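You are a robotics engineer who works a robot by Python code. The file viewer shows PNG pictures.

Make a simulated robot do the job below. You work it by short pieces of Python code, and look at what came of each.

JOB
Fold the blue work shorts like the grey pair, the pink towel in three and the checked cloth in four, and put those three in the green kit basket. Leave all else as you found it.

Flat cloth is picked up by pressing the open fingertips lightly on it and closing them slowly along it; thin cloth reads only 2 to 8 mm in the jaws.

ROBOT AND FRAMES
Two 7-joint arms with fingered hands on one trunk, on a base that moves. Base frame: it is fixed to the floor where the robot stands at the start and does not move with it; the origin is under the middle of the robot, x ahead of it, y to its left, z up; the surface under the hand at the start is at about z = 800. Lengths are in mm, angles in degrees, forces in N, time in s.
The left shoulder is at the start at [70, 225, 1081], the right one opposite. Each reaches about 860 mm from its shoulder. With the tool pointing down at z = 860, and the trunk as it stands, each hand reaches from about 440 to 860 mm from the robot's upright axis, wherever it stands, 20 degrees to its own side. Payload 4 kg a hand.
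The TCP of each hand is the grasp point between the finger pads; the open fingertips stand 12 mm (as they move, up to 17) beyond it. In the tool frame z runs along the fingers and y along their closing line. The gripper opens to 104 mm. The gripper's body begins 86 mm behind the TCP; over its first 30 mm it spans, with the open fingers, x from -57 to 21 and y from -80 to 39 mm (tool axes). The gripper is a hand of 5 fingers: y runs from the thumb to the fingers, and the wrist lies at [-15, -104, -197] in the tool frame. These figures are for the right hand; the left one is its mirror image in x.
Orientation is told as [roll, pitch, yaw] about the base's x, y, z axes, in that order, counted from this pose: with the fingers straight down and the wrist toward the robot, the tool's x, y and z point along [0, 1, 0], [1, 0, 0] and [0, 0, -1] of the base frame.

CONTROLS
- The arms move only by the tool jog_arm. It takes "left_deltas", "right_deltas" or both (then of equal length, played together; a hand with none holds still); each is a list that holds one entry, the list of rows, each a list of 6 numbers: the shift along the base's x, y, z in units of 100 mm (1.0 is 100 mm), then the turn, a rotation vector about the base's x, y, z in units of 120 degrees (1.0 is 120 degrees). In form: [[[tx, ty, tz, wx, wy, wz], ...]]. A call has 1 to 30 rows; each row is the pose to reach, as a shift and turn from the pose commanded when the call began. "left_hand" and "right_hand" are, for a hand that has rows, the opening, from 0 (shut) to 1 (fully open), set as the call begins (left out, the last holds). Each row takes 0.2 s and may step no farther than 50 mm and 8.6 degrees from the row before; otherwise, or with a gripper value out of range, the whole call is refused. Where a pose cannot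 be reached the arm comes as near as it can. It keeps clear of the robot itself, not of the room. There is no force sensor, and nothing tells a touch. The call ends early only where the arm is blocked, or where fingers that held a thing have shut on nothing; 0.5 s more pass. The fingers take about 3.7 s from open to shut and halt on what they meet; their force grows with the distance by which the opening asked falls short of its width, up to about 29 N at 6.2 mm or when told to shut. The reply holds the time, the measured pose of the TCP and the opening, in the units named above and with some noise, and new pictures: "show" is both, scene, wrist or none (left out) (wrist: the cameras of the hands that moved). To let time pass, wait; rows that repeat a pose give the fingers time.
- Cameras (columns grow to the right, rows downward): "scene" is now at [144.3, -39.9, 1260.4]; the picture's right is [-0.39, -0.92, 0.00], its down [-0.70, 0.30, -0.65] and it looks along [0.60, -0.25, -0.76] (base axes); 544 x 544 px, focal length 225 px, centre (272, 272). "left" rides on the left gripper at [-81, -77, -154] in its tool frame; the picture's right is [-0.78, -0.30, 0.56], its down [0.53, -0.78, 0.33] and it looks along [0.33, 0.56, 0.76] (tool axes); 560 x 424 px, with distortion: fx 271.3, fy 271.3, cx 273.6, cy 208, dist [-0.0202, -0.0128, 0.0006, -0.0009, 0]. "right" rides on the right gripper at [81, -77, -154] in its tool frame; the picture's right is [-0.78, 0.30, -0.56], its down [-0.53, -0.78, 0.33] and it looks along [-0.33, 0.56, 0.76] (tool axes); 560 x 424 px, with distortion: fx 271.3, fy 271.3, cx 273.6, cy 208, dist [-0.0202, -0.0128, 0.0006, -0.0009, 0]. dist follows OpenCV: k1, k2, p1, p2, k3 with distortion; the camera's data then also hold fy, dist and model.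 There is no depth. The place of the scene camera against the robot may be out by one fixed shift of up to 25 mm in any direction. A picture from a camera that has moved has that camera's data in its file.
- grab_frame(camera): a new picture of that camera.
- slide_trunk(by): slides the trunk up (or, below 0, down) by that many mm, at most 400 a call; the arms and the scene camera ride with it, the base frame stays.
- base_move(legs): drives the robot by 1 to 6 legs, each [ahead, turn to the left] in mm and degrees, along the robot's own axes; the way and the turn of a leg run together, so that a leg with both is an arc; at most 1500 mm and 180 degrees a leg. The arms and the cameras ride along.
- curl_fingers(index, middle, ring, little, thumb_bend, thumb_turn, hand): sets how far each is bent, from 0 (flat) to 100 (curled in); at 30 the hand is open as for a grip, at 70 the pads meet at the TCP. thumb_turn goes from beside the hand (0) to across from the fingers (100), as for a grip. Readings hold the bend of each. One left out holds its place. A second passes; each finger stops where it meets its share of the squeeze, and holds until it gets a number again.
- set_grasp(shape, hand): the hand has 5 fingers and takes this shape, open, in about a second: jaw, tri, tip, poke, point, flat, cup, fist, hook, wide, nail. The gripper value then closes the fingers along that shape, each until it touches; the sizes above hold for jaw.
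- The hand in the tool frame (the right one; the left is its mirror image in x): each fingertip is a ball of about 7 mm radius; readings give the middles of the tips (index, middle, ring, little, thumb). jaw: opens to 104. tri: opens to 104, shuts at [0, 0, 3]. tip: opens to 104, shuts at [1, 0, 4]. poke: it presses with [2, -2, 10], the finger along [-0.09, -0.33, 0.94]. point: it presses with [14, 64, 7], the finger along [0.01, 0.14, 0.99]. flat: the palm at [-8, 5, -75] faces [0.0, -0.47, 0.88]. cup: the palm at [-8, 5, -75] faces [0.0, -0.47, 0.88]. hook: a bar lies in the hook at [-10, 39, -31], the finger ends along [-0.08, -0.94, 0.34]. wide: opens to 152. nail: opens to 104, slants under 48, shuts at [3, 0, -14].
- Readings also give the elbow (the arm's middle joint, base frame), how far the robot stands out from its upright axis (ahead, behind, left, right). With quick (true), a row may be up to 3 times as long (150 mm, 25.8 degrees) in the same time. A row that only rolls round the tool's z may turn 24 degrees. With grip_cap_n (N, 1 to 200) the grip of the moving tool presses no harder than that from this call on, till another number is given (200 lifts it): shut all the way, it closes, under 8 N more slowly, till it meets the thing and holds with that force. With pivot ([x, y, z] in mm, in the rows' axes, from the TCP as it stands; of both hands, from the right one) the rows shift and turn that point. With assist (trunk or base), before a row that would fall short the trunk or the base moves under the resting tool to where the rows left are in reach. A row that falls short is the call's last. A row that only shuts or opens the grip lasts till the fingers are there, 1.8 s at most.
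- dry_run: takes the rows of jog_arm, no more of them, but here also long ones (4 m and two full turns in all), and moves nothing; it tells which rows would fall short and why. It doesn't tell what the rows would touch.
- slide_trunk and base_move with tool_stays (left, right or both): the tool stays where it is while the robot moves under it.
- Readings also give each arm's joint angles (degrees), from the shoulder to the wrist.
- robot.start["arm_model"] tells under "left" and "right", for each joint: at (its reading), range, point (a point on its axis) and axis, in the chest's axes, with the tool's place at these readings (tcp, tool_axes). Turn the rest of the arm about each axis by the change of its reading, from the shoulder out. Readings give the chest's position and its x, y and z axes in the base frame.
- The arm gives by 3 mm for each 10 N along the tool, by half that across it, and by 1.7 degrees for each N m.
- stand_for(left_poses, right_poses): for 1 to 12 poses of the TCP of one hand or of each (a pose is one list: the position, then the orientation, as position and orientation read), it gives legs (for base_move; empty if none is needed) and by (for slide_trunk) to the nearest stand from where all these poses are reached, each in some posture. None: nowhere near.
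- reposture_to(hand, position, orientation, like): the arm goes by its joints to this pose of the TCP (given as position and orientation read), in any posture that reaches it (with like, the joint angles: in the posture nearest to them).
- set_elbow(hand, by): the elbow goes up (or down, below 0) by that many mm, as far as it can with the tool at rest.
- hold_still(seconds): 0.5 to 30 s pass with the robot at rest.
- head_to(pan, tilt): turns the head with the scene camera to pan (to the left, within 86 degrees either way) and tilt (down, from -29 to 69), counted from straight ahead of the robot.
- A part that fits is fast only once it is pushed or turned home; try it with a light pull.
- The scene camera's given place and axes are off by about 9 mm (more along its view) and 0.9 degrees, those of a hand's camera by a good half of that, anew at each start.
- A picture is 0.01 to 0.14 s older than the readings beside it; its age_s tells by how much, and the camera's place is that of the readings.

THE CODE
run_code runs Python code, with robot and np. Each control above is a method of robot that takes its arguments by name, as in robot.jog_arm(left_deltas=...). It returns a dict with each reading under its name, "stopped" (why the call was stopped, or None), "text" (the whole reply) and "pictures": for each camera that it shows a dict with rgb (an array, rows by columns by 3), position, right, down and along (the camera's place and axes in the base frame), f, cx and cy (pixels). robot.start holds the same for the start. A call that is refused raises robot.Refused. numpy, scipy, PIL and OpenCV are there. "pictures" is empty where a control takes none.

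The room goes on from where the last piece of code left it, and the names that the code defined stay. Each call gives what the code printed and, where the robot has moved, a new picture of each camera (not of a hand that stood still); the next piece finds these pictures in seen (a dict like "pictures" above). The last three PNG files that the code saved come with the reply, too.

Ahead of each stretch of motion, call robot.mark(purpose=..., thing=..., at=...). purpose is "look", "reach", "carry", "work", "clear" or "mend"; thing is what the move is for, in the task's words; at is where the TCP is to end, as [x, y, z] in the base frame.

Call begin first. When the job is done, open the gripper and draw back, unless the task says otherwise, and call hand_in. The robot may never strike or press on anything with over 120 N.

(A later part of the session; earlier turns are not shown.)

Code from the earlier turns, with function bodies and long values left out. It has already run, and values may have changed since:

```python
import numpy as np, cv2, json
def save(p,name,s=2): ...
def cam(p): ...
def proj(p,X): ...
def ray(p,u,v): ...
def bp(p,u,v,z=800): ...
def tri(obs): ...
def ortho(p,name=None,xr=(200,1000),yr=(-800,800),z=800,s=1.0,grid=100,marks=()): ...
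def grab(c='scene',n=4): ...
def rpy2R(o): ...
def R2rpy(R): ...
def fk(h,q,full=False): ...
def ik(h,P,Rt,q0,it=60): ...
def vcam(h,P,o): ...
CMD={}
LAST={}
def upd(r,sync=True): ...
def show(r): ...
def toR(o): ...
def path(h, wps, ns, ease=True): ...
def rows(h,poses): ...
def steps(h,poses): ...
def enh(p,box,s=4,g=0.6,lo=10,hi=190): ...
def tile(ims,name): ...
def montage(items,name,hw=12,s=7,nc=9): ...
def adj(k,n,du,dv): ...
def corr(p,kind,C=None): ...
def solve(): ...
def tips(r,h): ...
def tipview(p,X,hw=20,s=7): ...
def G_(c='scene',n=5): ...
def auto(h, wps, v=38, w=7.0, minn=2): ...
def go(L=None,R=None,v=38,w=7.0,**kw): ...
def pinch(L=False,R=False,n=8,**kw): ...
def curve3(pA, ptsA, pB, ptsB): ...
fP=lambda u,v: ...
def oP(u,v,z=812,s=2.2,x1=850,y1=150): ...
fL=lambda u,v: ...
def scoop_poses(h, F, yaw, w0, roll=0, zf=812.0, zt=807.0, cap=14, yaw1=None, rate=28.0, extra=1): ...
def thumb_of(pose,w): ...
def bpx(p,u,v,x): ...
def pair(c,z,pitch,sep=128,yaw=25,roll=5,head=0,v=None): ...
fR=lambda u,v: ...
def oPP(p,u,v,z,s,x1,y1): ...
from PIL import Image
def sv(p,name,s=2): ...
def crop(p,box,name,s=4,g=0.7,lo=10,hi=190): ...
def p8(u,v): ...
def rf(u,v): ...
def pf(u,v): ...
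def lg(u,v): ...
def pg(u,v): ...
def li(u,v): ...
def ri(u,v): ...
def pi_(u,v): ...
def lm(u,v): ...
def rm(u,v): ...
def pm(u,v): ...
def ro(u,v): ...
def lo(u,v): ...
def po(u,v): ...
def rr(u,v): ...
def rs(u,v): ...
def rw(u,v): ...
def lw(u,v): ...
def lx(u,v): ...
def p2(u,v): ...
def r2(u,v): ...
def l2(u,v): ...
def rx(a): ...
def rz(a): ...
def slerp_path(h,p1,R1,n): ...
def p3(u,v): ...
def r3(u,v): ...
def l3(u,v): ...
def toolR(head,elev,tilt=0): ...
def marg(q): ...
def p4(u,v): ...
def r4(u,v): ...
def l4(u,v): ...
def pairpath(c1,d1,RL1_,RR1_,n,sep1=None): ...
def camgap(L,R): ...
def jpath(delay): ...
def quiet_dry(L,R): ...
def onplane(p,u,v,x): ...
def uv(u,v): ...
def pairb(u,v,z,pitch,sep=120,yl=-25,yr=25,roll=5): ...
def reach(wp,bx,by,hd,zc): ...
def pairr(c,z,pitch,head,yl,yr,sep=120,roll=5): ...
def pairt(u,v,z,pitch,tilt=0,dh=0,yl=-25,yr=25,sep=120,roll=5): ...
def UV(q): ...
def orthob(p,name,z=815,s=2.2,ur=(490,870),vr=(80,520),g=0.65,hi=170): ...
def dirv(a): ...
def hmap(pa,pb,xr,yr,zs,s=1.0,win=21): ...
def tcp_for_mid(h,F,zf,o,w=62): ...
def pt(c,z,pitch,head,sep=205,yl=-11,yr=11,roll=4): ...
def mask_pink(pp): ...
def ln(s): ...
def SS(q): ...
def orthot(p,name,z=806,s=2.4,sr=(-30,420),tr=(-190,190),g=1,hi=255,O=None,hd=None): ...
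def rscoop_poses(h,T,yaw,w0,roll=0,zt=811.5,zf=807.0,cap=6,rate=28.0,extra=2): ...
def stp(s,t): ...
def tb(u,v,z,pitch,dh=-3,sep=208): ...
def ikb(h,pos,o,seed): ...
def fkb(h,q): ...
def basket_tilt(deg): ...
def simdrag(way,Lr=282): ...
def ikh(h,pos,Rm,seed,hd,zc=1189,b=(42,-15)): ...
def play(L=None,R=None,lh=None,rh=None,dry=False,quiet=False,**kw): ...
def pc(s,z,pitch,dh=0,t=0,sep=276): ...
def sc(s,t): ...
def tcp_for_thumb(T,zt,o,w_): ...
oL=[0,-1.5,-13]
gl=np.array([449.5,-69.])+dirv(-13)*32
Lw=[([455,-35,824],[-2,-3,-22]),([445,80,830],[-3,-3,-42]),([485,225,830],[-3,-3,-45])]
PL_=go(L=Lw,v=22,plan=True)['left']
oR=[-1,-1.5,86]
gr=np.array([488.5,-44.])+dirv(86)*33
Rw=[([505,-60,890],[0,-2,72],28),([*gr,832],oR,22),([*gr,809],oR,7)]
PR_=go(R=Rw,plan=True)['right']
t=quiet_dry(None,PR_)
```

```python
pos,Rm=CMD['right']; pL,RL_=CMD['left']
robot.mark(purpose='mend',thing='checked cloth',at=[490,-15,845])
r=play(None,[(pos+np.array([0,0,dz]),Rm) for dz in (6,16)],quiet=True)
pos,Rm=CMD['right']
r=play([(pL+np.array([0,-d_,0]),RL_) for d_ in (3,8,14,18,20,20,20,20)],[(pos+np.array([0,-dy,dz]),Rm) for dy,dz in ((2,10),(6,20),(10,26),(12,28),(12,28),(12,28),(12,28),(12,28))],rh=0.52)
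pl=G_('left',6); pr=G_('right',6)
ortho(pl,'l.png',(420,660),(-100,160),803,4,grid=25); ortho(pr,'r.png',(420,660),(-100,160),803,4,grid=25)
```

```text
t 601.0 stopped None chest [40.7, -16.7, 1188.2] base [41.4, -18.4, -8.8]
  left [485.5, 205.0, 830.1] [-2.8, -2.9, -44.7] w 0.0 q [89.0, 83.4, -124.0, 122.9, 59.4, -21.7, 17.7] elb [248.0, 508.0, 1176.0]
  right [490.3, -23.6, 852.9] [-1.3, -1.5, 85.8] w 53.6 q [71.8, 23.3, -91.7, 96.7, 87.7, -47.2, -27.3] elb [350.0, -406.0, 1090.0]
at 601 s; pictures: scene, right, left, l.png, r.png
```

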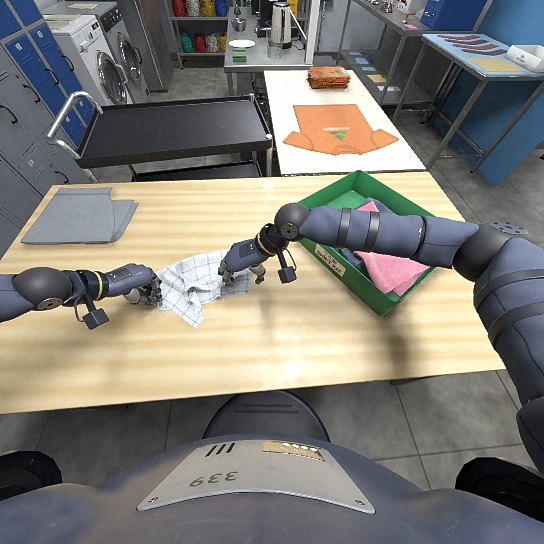

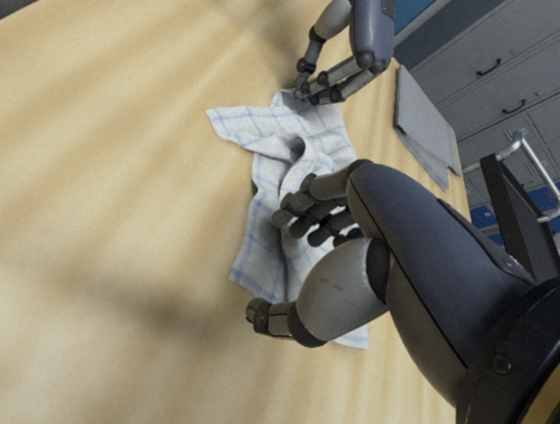

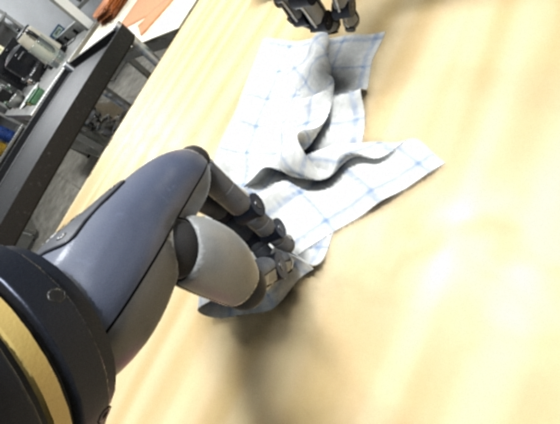

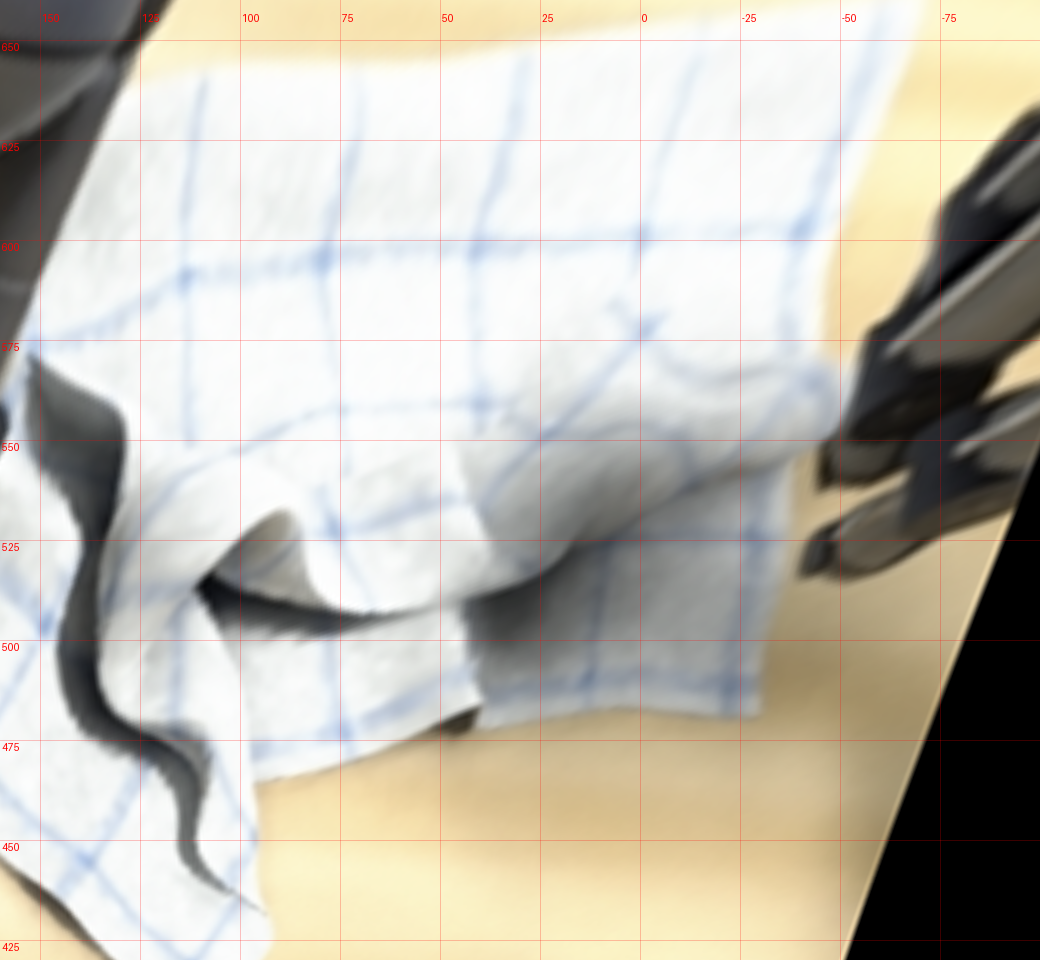

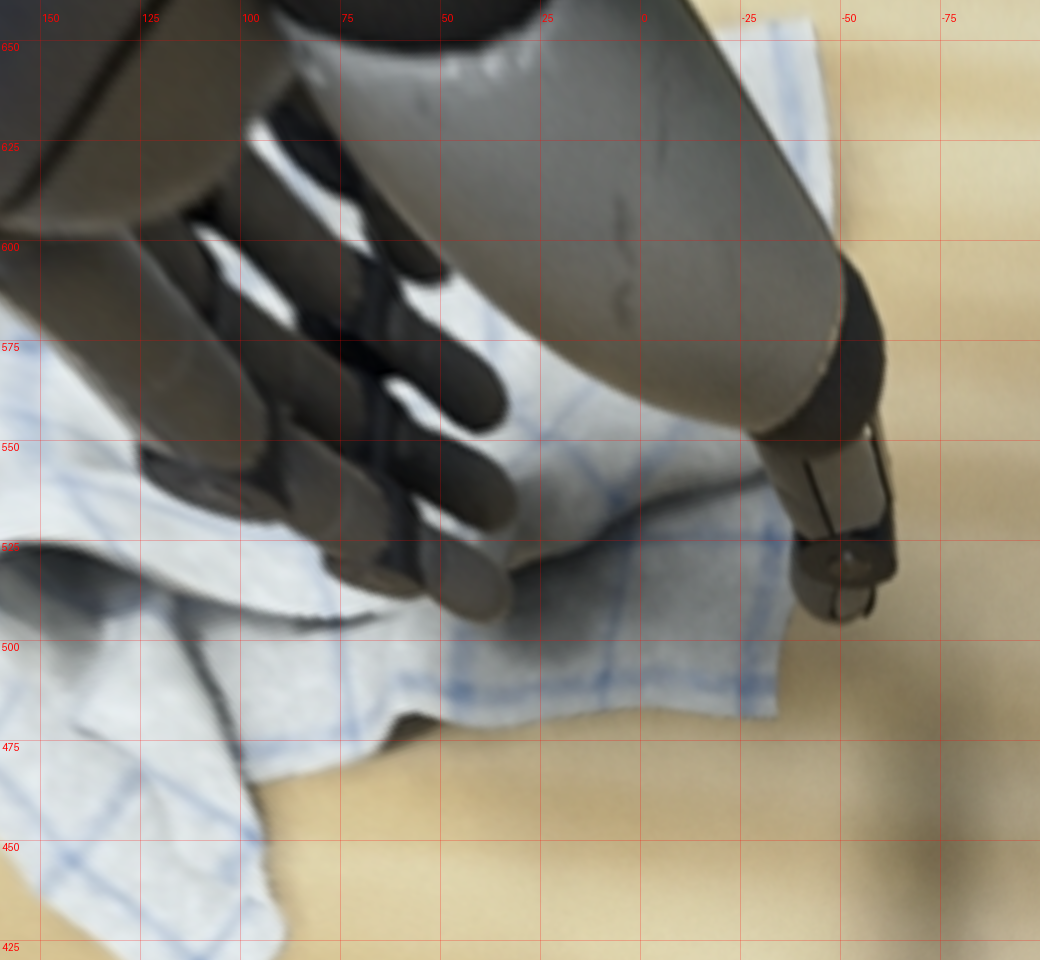

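```python
oR=[-1,-1.0,90]; gr=np.array([494,-25.])+dirv(90)*33
Rw=[([*gr,830],oR,14),([*gr,808],oR,7)]
PR_=go(R=Rw,plan=True)['right']; t=quiet_dry(None,PR_); print(t)
if 'every row' in t:
    robot.mark(purpose='mend',thing='checked cloth',at=[round(gr[0]),round(gr[1]),808])
    r=play(None,PR_,rh=0.48); print(np.round(tips(r,'right'),1))
    r=pinch(R=True,n=9)
    pr=G_('right',3); crop(pr,(160,170,360,350),'r.png',4,g=0.9,lo=10,hi=220)
```

```text
every row is in reach
t 602.7 stopped None chest [39.8, -16.6, 1188.7] base [41.4, -18.4, -8.8]
  left [484.7, 205.3, 830.5] [-2.8, -3.0, -44.7] w 0.0 q [88.9, 83.4, -124.0, 122.9, 59.3, -21.6, 17.7] elb [248.0, 509.0, 1177.0]
  right [493.8, 8.2, 812.0] [-1.1, -0.8, 89.7] w 50.4 q [68.6, 16.1, -93.8, 87.5, 89.1, -45.9, -34.2] elb [359.9, -367.0, 1070.0]
[[487.9  40.3 808.7]
 [504.7  40.7 808.3]
 [521.3  40.7 812.3]
 [535.7  41.1 825. ]
 [493.6 -26.2 808.7]]
t 606.6 stopped None chest [39.8, -16.8, 1188.6] base [41.4, -18.4, -8.8]
  left [484.7, 205.2, 830.8] [-2.8, -3.0, -44.7] w 0.0 q [89.0, 83.4, -124.0, 122.9, 59.3, -21.6, 17.6] elb [248.0, 509.0, 1177.0]
  right [493.7, 8.8, 812.3] [-1.3, -1.1, 89.8] w 0.0 q [68.5, 16.1, -93.7, 87.6, 89.1, -45.7, -34.5] elb [360.0, -367.0, 1069.0]
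right [[5.6, 1.1, 4.5], [-11.2, 0.3, 3.6], [-27.3, 0.0, 0.3], [-42.8, 2.3, -12.5], [0.2, -10.7, 2.5]]
at 607 s; pictures: scene, right, r.png
```

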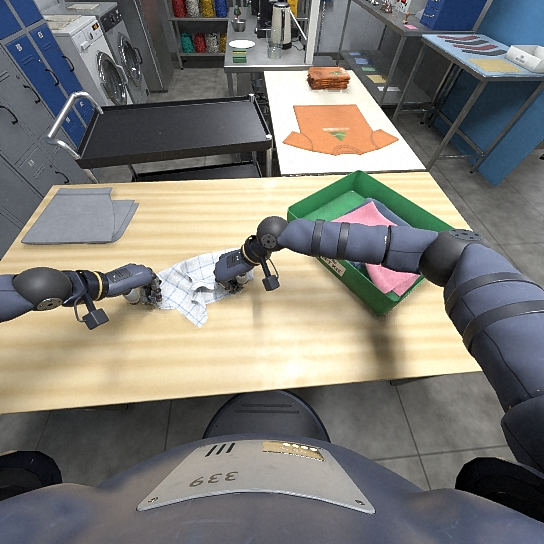

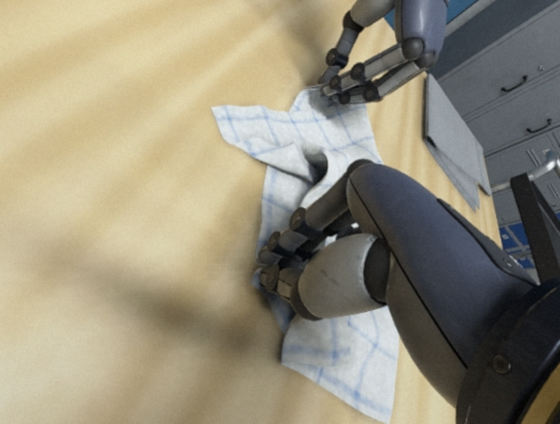

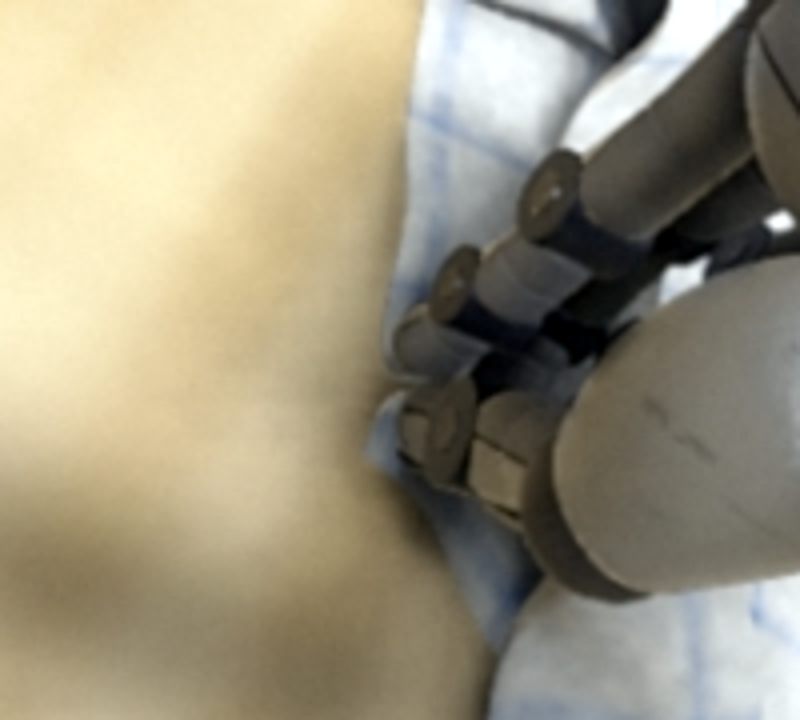

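```python
def pk(c,z,pitch,head,sep=218,yl=-45,yr=50): return pairr(c,z,pitch,head,yl,yr,sep,0)
w=[pk([492,107],870,-5,2,205,-45,80),pk([560,110],1020,-22,10,215,-45,62),pk([655,105],1180,-35,22,220,-48,45)]
P=go(L=[a for a,b in w],R=[b for a,b in w],v=28,w=6,plan=True); t=quiet_dry(P['left'],P['right']); print(t,camgap(P['left'],P['right']),len(P['left']))
for h in ('left','right'):
    q=np.array(LAST[h+'_joint angles'])
    for i,(pos,Rm) in enumerate(P[h]):
        q,e=ikb(h,pos,R2rpy(Rm),q)
        if i%4==3 or i==len(P[h])-1: print(h,np.round(pos),q,e)
```

```text
every row is in reach 288.0353752995112 15
left [499. 212. 913.] [  96.   93. -118.  131.   62.  -28.   17.] 0.0
left [ 542.  216. 1021.] [ 104.   98. -108.  132.   71.  -30.   17.] 0.0
left [ 584.  213. 1119.] [ 112.   93. -101.  129.   71.  -36.   27.] 0.0
left [ 614.  207. 1180.] [116.  88. -97. 125.  68. -39.  35.] 0.0
right [509.   4. 918.] [ 75.  24. -88.  99.  89. -43. -19.] 0.0
right [ 579.    4. 1021.] [ 78.  24. -78.  92.  99. -41. -23.] 0.0
right [ 647.    4. 1119.] [ 82.  18. -69.  77. 108. -45. -31.] 0.0
right [ 696.    3. 1180.] [ 87.  12. -64.  62. 113. -48. -38.] 0.0
at 607 s; pictures: scene
```

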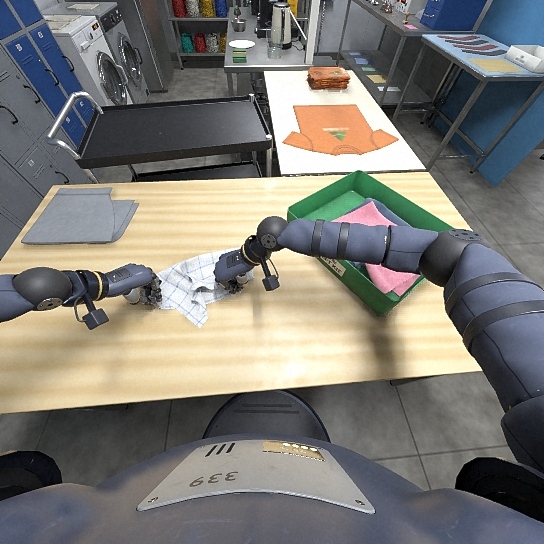

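```python
robot.mark(purpose='mend',thing='checked cloth',at=[614,207,1180])
r=play(P['left'],P['right']); print(r['left_fingertips'][4],r['right_fingertips'][4])
p=G_('scene',6); crop(p,(100,40,340,290),'s.png',4,g=1.1,lo=10,hi=255)
```

```text
t 610.3 stopped None chest [40.6, -16.7, 1188.7] base [41.4, -18.4, -8.8]
  left [614.6, 207.2, 1181.2] [0.0, -35.4, -25.9] w 0.0 q [107.4, 87.7, -88.8, 125.0, 67.2, -38.8, 34.8] elb [226.0, 515.0, 1199.0]
  right [695.6, 3.1, 1180.1] [-0.1, -35.2, 66.9] w 0.0 q [85.2, 11.6, -61.5, 62.9, 110.0, -48.8, -36.7] elb [390.0, -349.0, 1171.0]
[0.5, -11.2, 1.5] [-1.0, -9.2, 2.2]
at 610 s; pictures: scene, right, left, s.png
```

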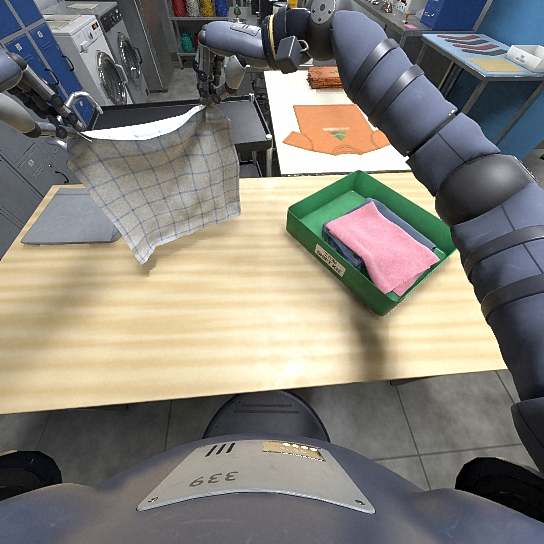

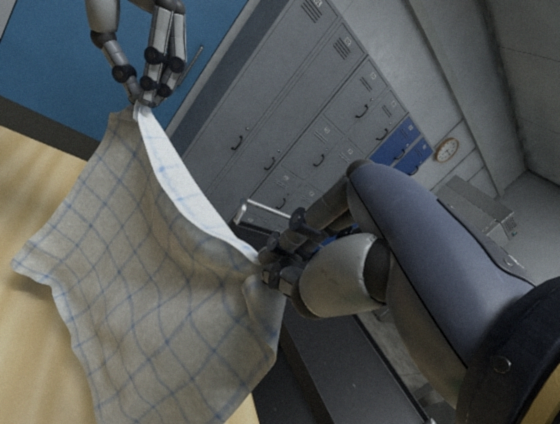

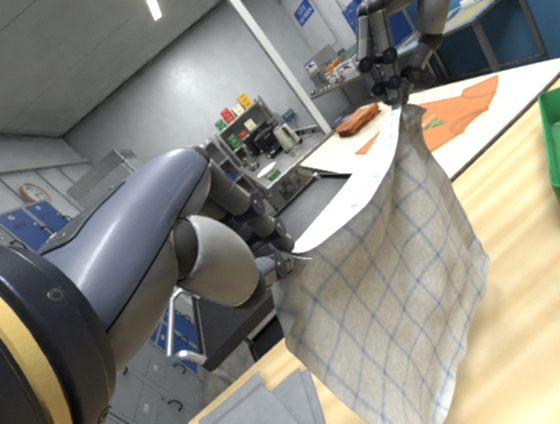

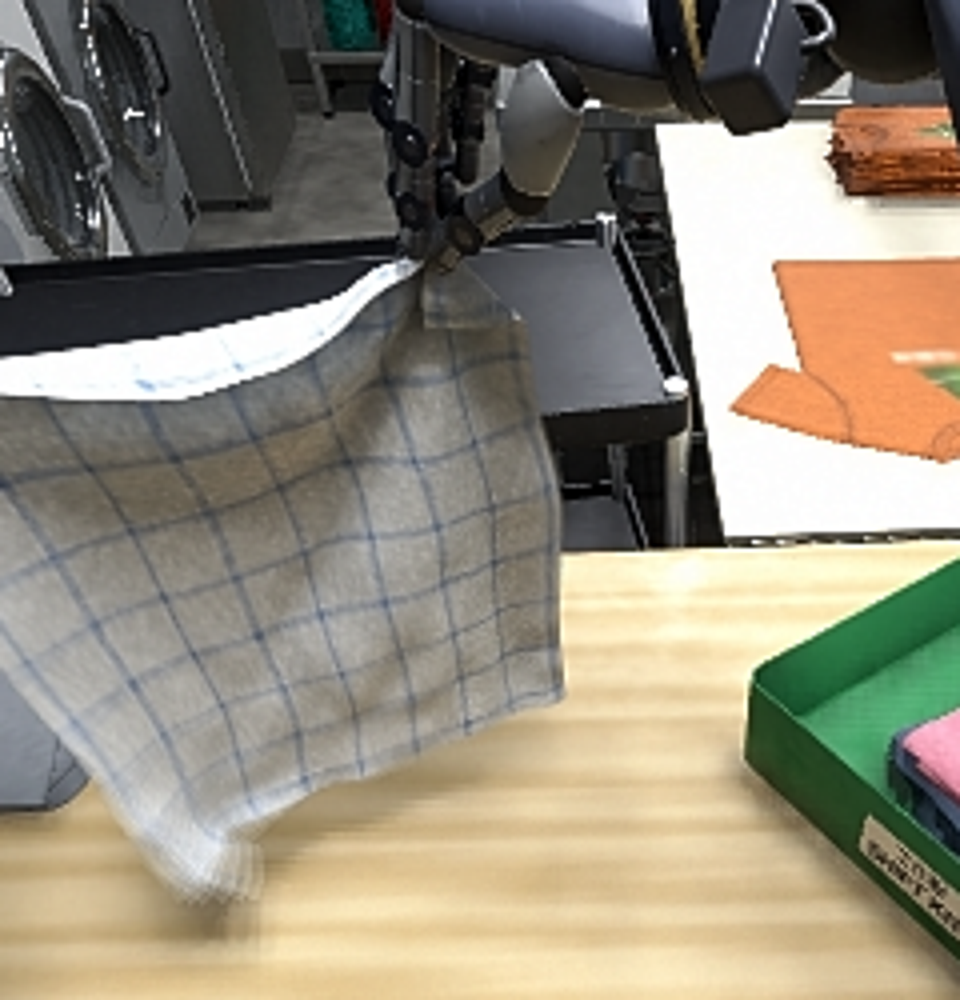

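```python
import inspect
r=robot.hold_still(seconds=0.5); upd(r,False); show(r)
ps=G_('scene',5); pl=G_('left',3); pr=G_('right',3)
crop(ps,(0,0,544,544),'s.png',s=2,g=0.8,lo=0,hi=230)
Image.fromarray(np.hstack([pl['rgb'],pr['rgb']]).astype(np.uint8)).resize((1680,636)).save('w.png')
print(tips(r,'left').round(0),tips(r,'right').round(0)); print(ps['position'])
```

```text
t 613.7 stopped None chest [40.6, -16.6, 1188.7] base [41.4, -18.4, -8.8]
  left [613.7, 207.4, 1180.1] [0.0, -35.4, -25.9] w 0.0 q [107.3, 87.9, -88.8, 125.2, 67.1, -38.7, 34.9] elb [225.0, 515.0, 1199.0]
  right [695.6, 3.1, 1179.8] [-0.1, -35.2, 66.9] w 0.0 q [85.2, 11.6, -61.5, 63.0, 110.0, -48.8, -36.7] elb [390.0, -349.0, 1171.0]
[[ 613.  199. 1178.]
 [ 621.  216. 1176.]
 [ 621.  234. 1179.]
 [ 627.  248. 1192.]
 [ 606.  211. 1172.]] [[ 691.    7. 1178.]
 [ 708.    2. 1176.]
 [ 721.   -7. 1180.]
 [ 733.  -19. 1191.]
 [ 694.   -3. 1173.]]
[ 190.59748123  -45.67176984 1360.32609777]
at 614 s; pictures: scene, s.png, w.png
```

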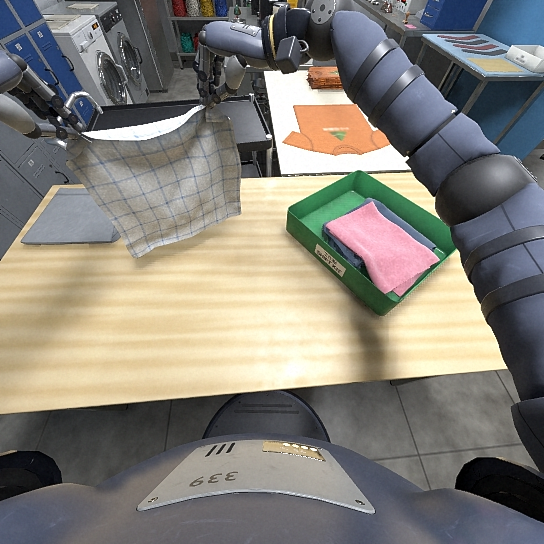

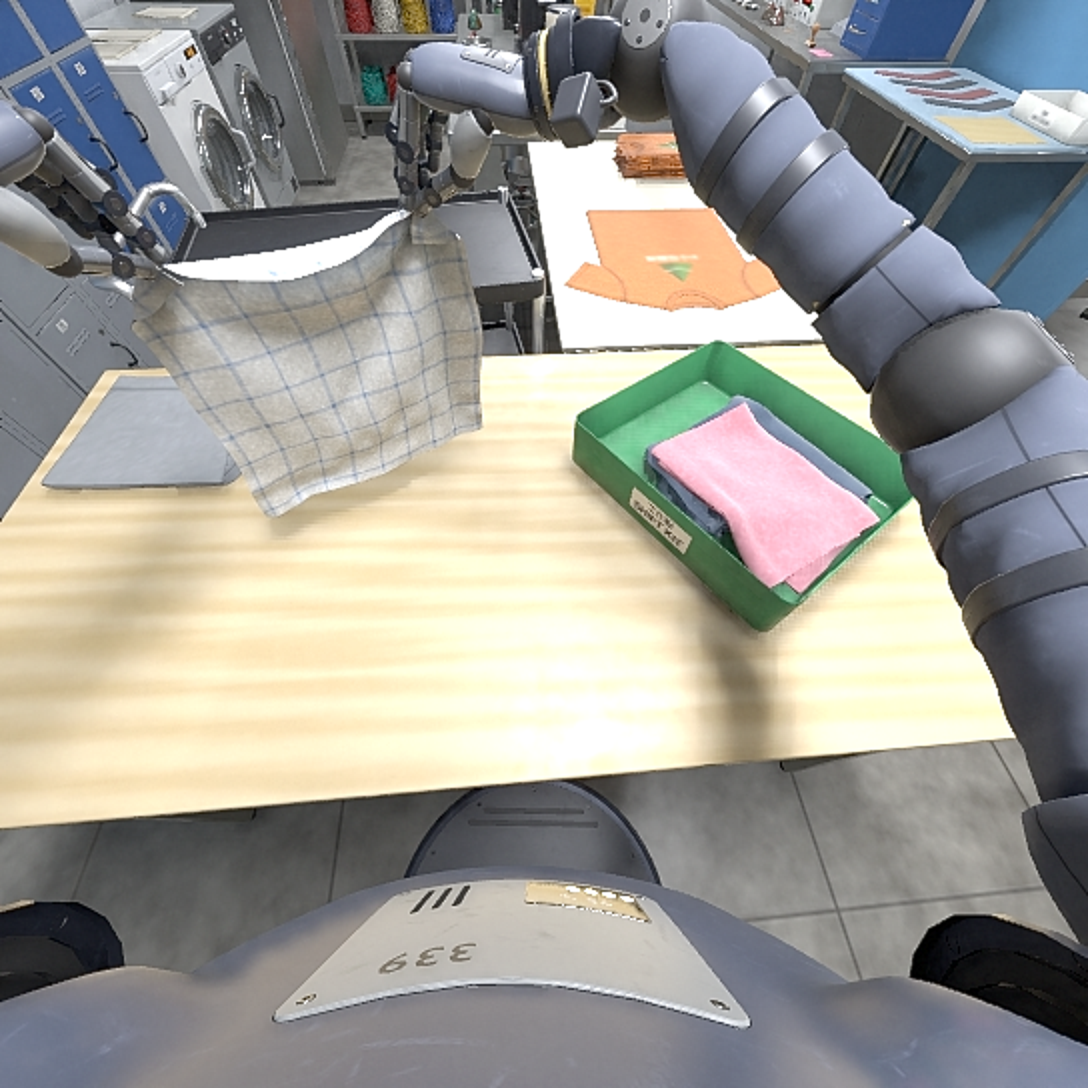

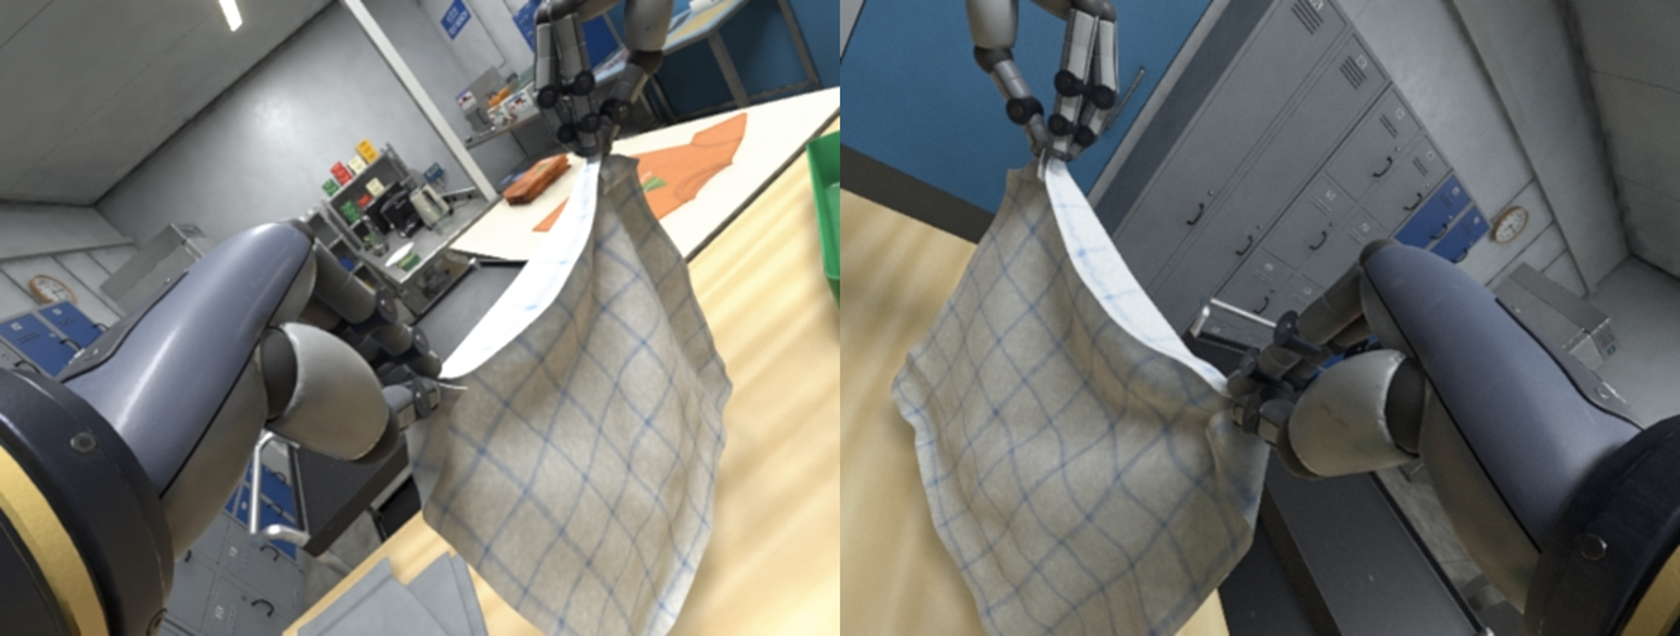

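```python
crop(ps,(40,80,270,280),'s.png',s=5,g=0.9,lo=20,hi=255)
crop(pl,(240,70,510,424),'l.png',s=3,g=0.9,lo=20,hi=255)
crop(pr,(20,70,310,424),'r.png',s=3,g=0.9,lo=20,hi=255)
```

```text
at 614 s; pictures: s.png, l.png, r.png
```

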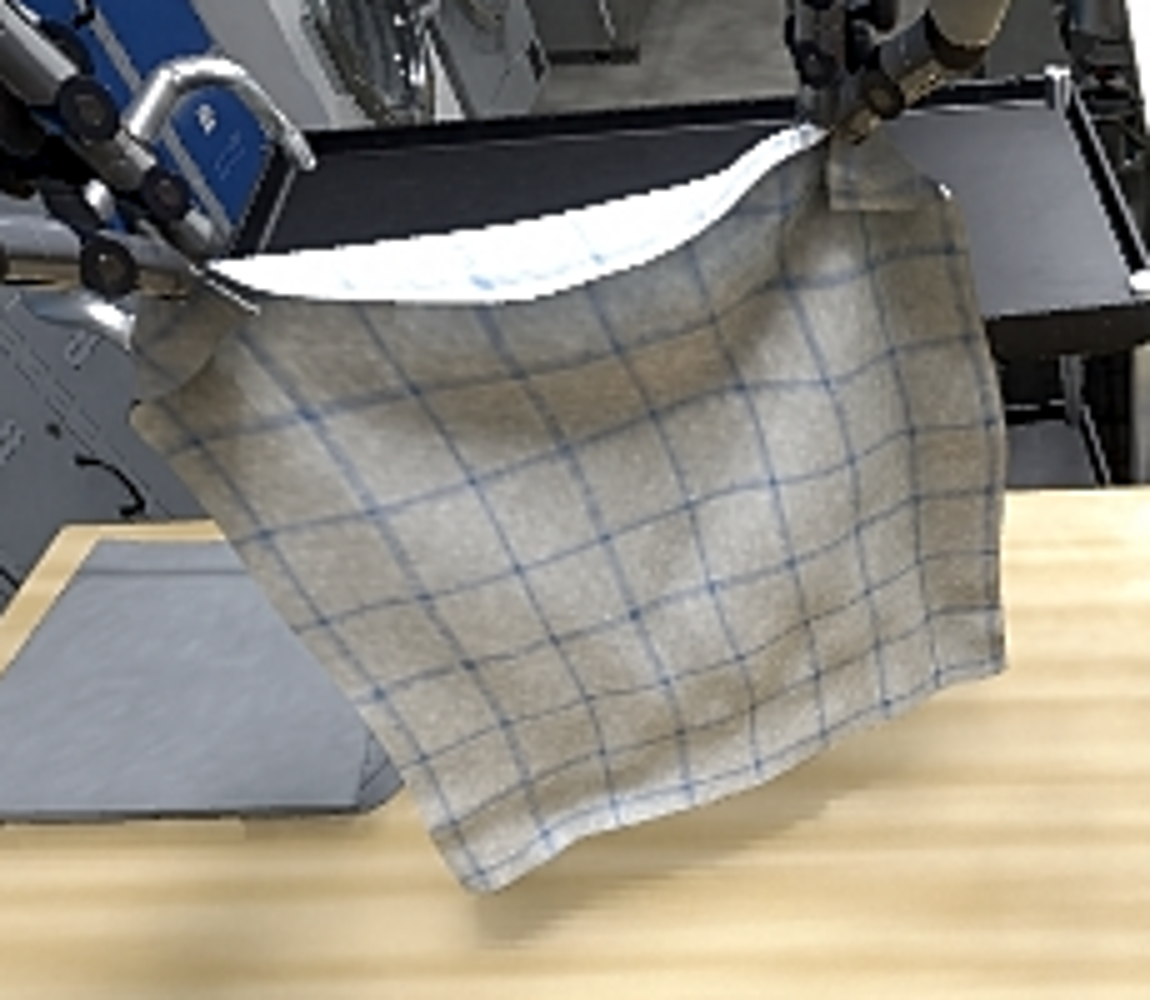

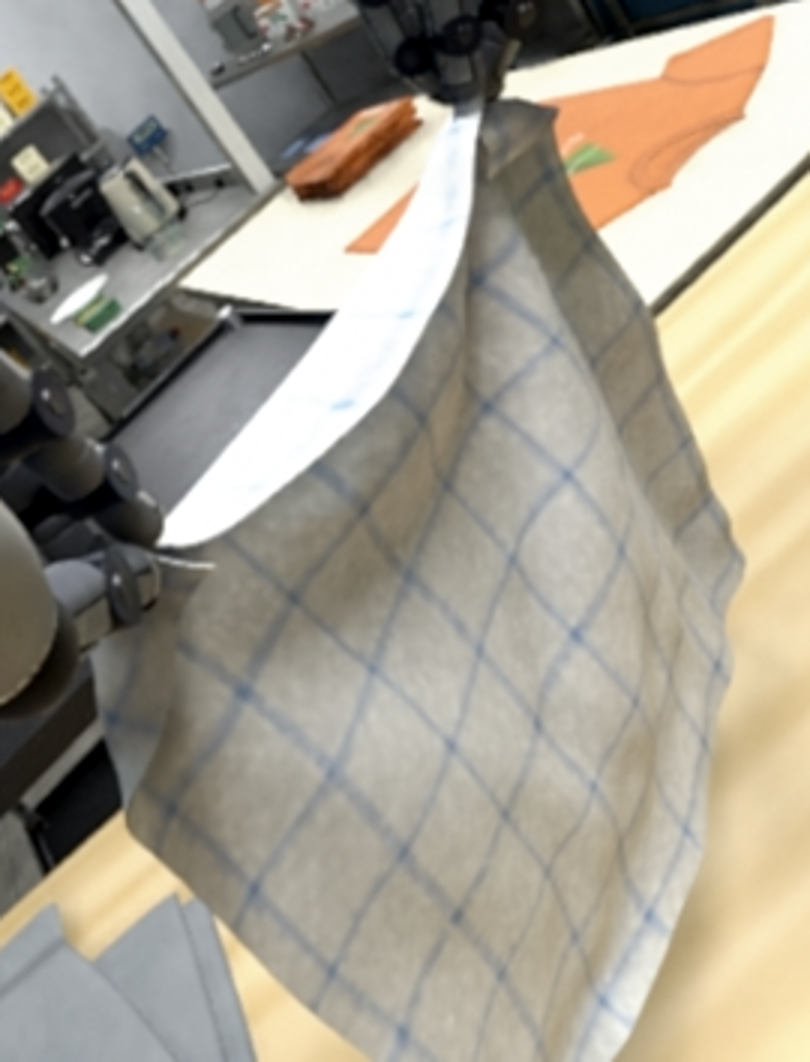

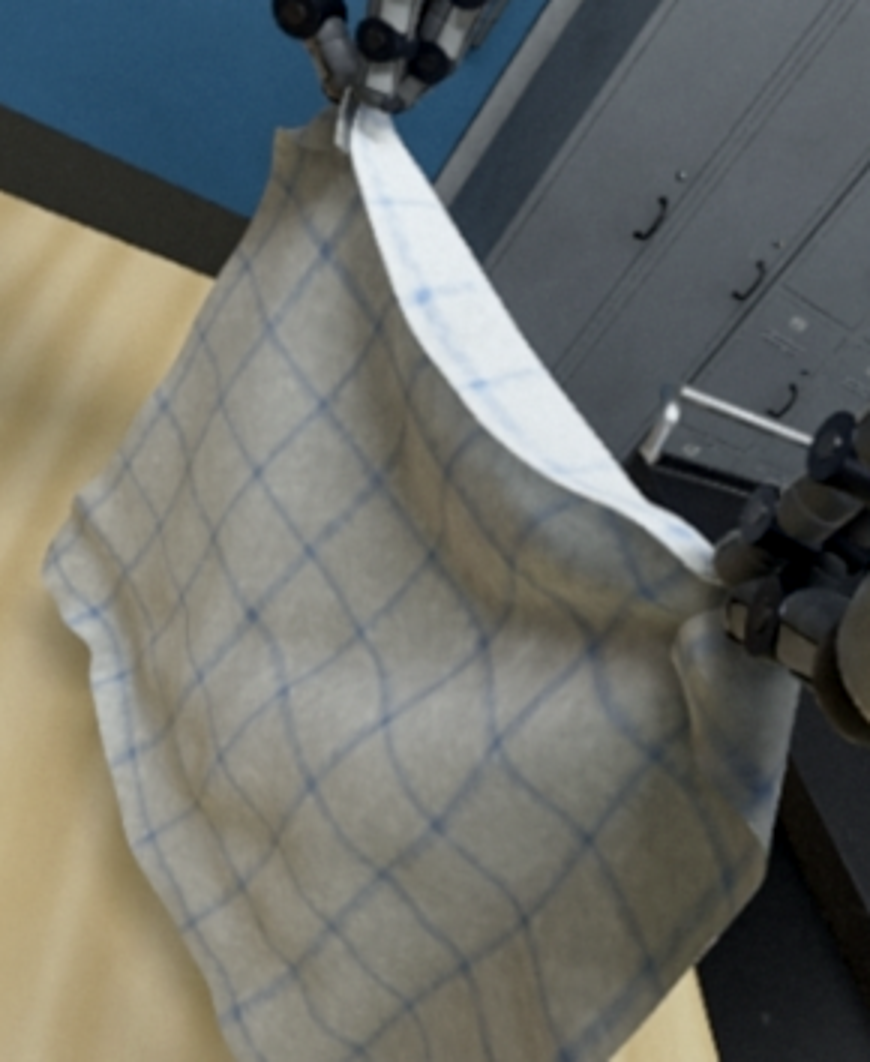

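```python
BL,e=tri([(ps,137.4,258.4),(pr,35,261.7)]); print(BL.round(0),e)
BR,e=tri([(ps,241.2,213.6),(pl,488.3,260)]); print(BR.round(0),e)
print(np.linalg.norm(BL-BR))
print({k:v for k,v in LAST.items() if k not in('text','pictures')})
print([ (j['range']) for j in robot.start['arm_model']['left']['joints']] if 'joints' in robot.start['arm_model']['left'] else robot.start['arm_model']['left'].keys())
```

```text
[602. 262. 851.] [array([-0.1, -0. ]), array([-0.1,  0.1])]
[737. -32. 853.] [array([-0.2,  0.6]), array([-0.7, -1.1])]
323.48051441775027
{'stopped': None, 't': 613.7, 'left_position': [613.7, 207.4, 1180.1], 'left_orientation': [0.0, -35.4, -25.9], 'left_width': 0.0, 'left_shape': 'jaw', 'left_bend': [71.0, 71.0, 73.0, 72.0, 64.0, 100.0], 'left_fingertips': [[-7.4, 1.1, 3.7], [10.9, 0.6, 4.9], [26.7, -4.6, -2.0], [42.2, 1.8, -13.0], [0.5, -11.2, 1.5]], 'left_joint angles': [107.3, 87.9, -88.8, 125.2, 67.1, -38.7, 34.9], 'left_elbow': [225.0, 515.0, 1199.0], 'right_position': [695.6, 3.1, 1179.8], 'right_orientation': [-0.1, -35.2, 66.9], 'right_width': 0.0, 'right_shape': 'jaw', 'right_bend': [71.0, 71.0, 72.0, 72.0, 69.0, 100.0], 'right_fingertips': [[6.0, 0.4, 2.7], [-11.4, 1.2, 5.3], [-27.3, 0.0, 0.3], [-42.8, 2.3, -12.5], [-1.0, -9.2, 2.2]], 'right_joint angles': [85.2, 11.6, -61.5, 63.0, 110.0, -48.8, -36.7], 'right_elbow': [390.0, -349.0, 1171.0], 'trunk travel left (down, up)': [-684.0, 256.0], 'robot x, y, heading': [41.4, -18.4, -8.8], 'stands out': [700.0, 270.0, 620.0, 360.0], 'chest position': [40.6, -16.6, 1188.7], 'chest axes': [[0.9882, -0.1533, -0.0002], [0.1533, 0.9882, -0.0002], [0.0002, 0.0001, 1.0]], 'head pan, tilt': [0.0, 58.0]}
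dict_keys(['at', 'range', 'point', 'axis', 'slides', 'tcp', 'tool_axes'])
at 614 s; pictures: none, as the robot has not moved
```

```python
H1=25.0; C1=np.array([590,72.]); d1=dirv(H1)[:2]
def sp(s,z,pitch,yl=-45,yr=50,sep=218,t=0): 
    c=C1+s*d1+t*np.array([-d1[1],d1[0]]); return pk(c,z,pitch,H1,sep,yl,yr)
def chk(w):
    ql=LAST['left_joint angles']; qr=LAST['right_joint angles']
    for a,b in w:
        ql,el=ikb('left',a[0],a[1],ql); qr,er=ikb('right',b[0],b[1],qr)
        print(np.round(a[0]),ql,el,'|',np.round(b[0]),qr,er)
print(robot.start['arm_model']['left']['range'])
w=[sp(135,1155,-42,-45,35),sp(85,1120,-38,-45,42),sp(20,1095,-28),sp(-65,1010,-10),sp(-140,905,6),sp(-60,885,-8),sp(40,835,-12),sp(62,815,-8)]
chk(w)
P=go(L=[a for a,b in w],R=[b for a,b in w],plan=True,v=30)
print(len(P['left']),quiet_dry(P['left'],P['right']),camgap(P['left'],P['right']))
```

```text
[[-66.0, 170.0], [-23.0, 147.0], [-147.0, 147.0], [2.0, 144.0], [-164.0, 164.0], [-115.0, 115.0], [-172.0, 172.0]]
[ 666.  228. 1155.] [101.  86. -93. 120.  41. -29.  55.] 0.0 | [ 758.   30. 1155.] [ 82.   2. -58.  49. 110. -40. -46.] 0.0
[ 621.  207. 1120.] [ 99.  89. -94. 130.  35. -35.  61.] 0.0 | [ 713.    9. 1120.] [ 77.   9. -59.  59. 111. -46. -47.] 0.2
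[ 562.  179. 1095.] [100.  88. -93. 140.  45. -49.  59.] 0.0 | [ 654.  -18. 1095.] [ 78.  16. -63.  70. 111. -55. -43.] 0.1
[ 485.  143. 1010.] [ 45.  73. -39. 142.  55. -74.  52.] 21.1 | [ 577.  -54. 1010.] [ 79.  26. -75.  89. 100. -57. -27.] 0.0
[417. 112. 905.] [ 26.  52. -38. 142.  41. -95.  51.] 21.6 | [509. -86. 905.] [ 77.  29. -88. 100.  86. -58. -15.] 0.3
[490. 145. 885.] [  9.  65. -32. 140.  24. -65.  52.] 0.1 | [582. -52. 885.] [ 70.  23. -82.  83.  96. -48. -35.] 0.0
[580. 188. 835.] [ 11.  63. -33. 119.  26. -46.  43.] 0.0 | [672. -10. 835.] [ 66.   2. -75.  43. 107. -51. -63.] 0.1
[600. 197. 815.] [ 17.  61. -37. 111.  33. -46.  36.] 0.0 | [692.  -1. 815.] [ 69. -11. -73.  16. 109. -56. -75.] 0.0
26 left hand would fall short: row 10, 11, 12, 13, 14, 15, 16, 17, 18, 19 (row 10: joint 4 at its end (1 is at th 200.20879735636285
at 614 s; pictures: scene
```

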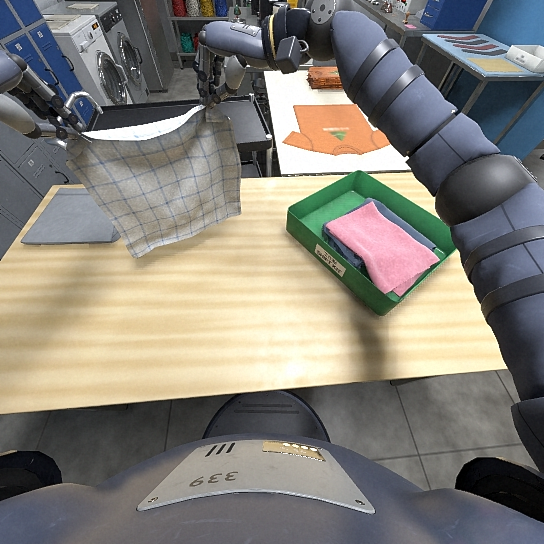

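```python
ps=G_('scene',9); pl=G_('left',7); pr=G_('right',7)
crop(pl,(280,90,430,280),'l.png',s=6,g=1.3,lo=40,hi=255)
crop(pr,(110,90,280,300),'r.png',s=6,g=1.3,lo=40,hi=255)
crop(ps,(60,90,240,190),'s.png',s=7,g=1.3,lo=40,hi=255)
```

```text
at 614 s; pictures: l.png, r.png, s.png
```

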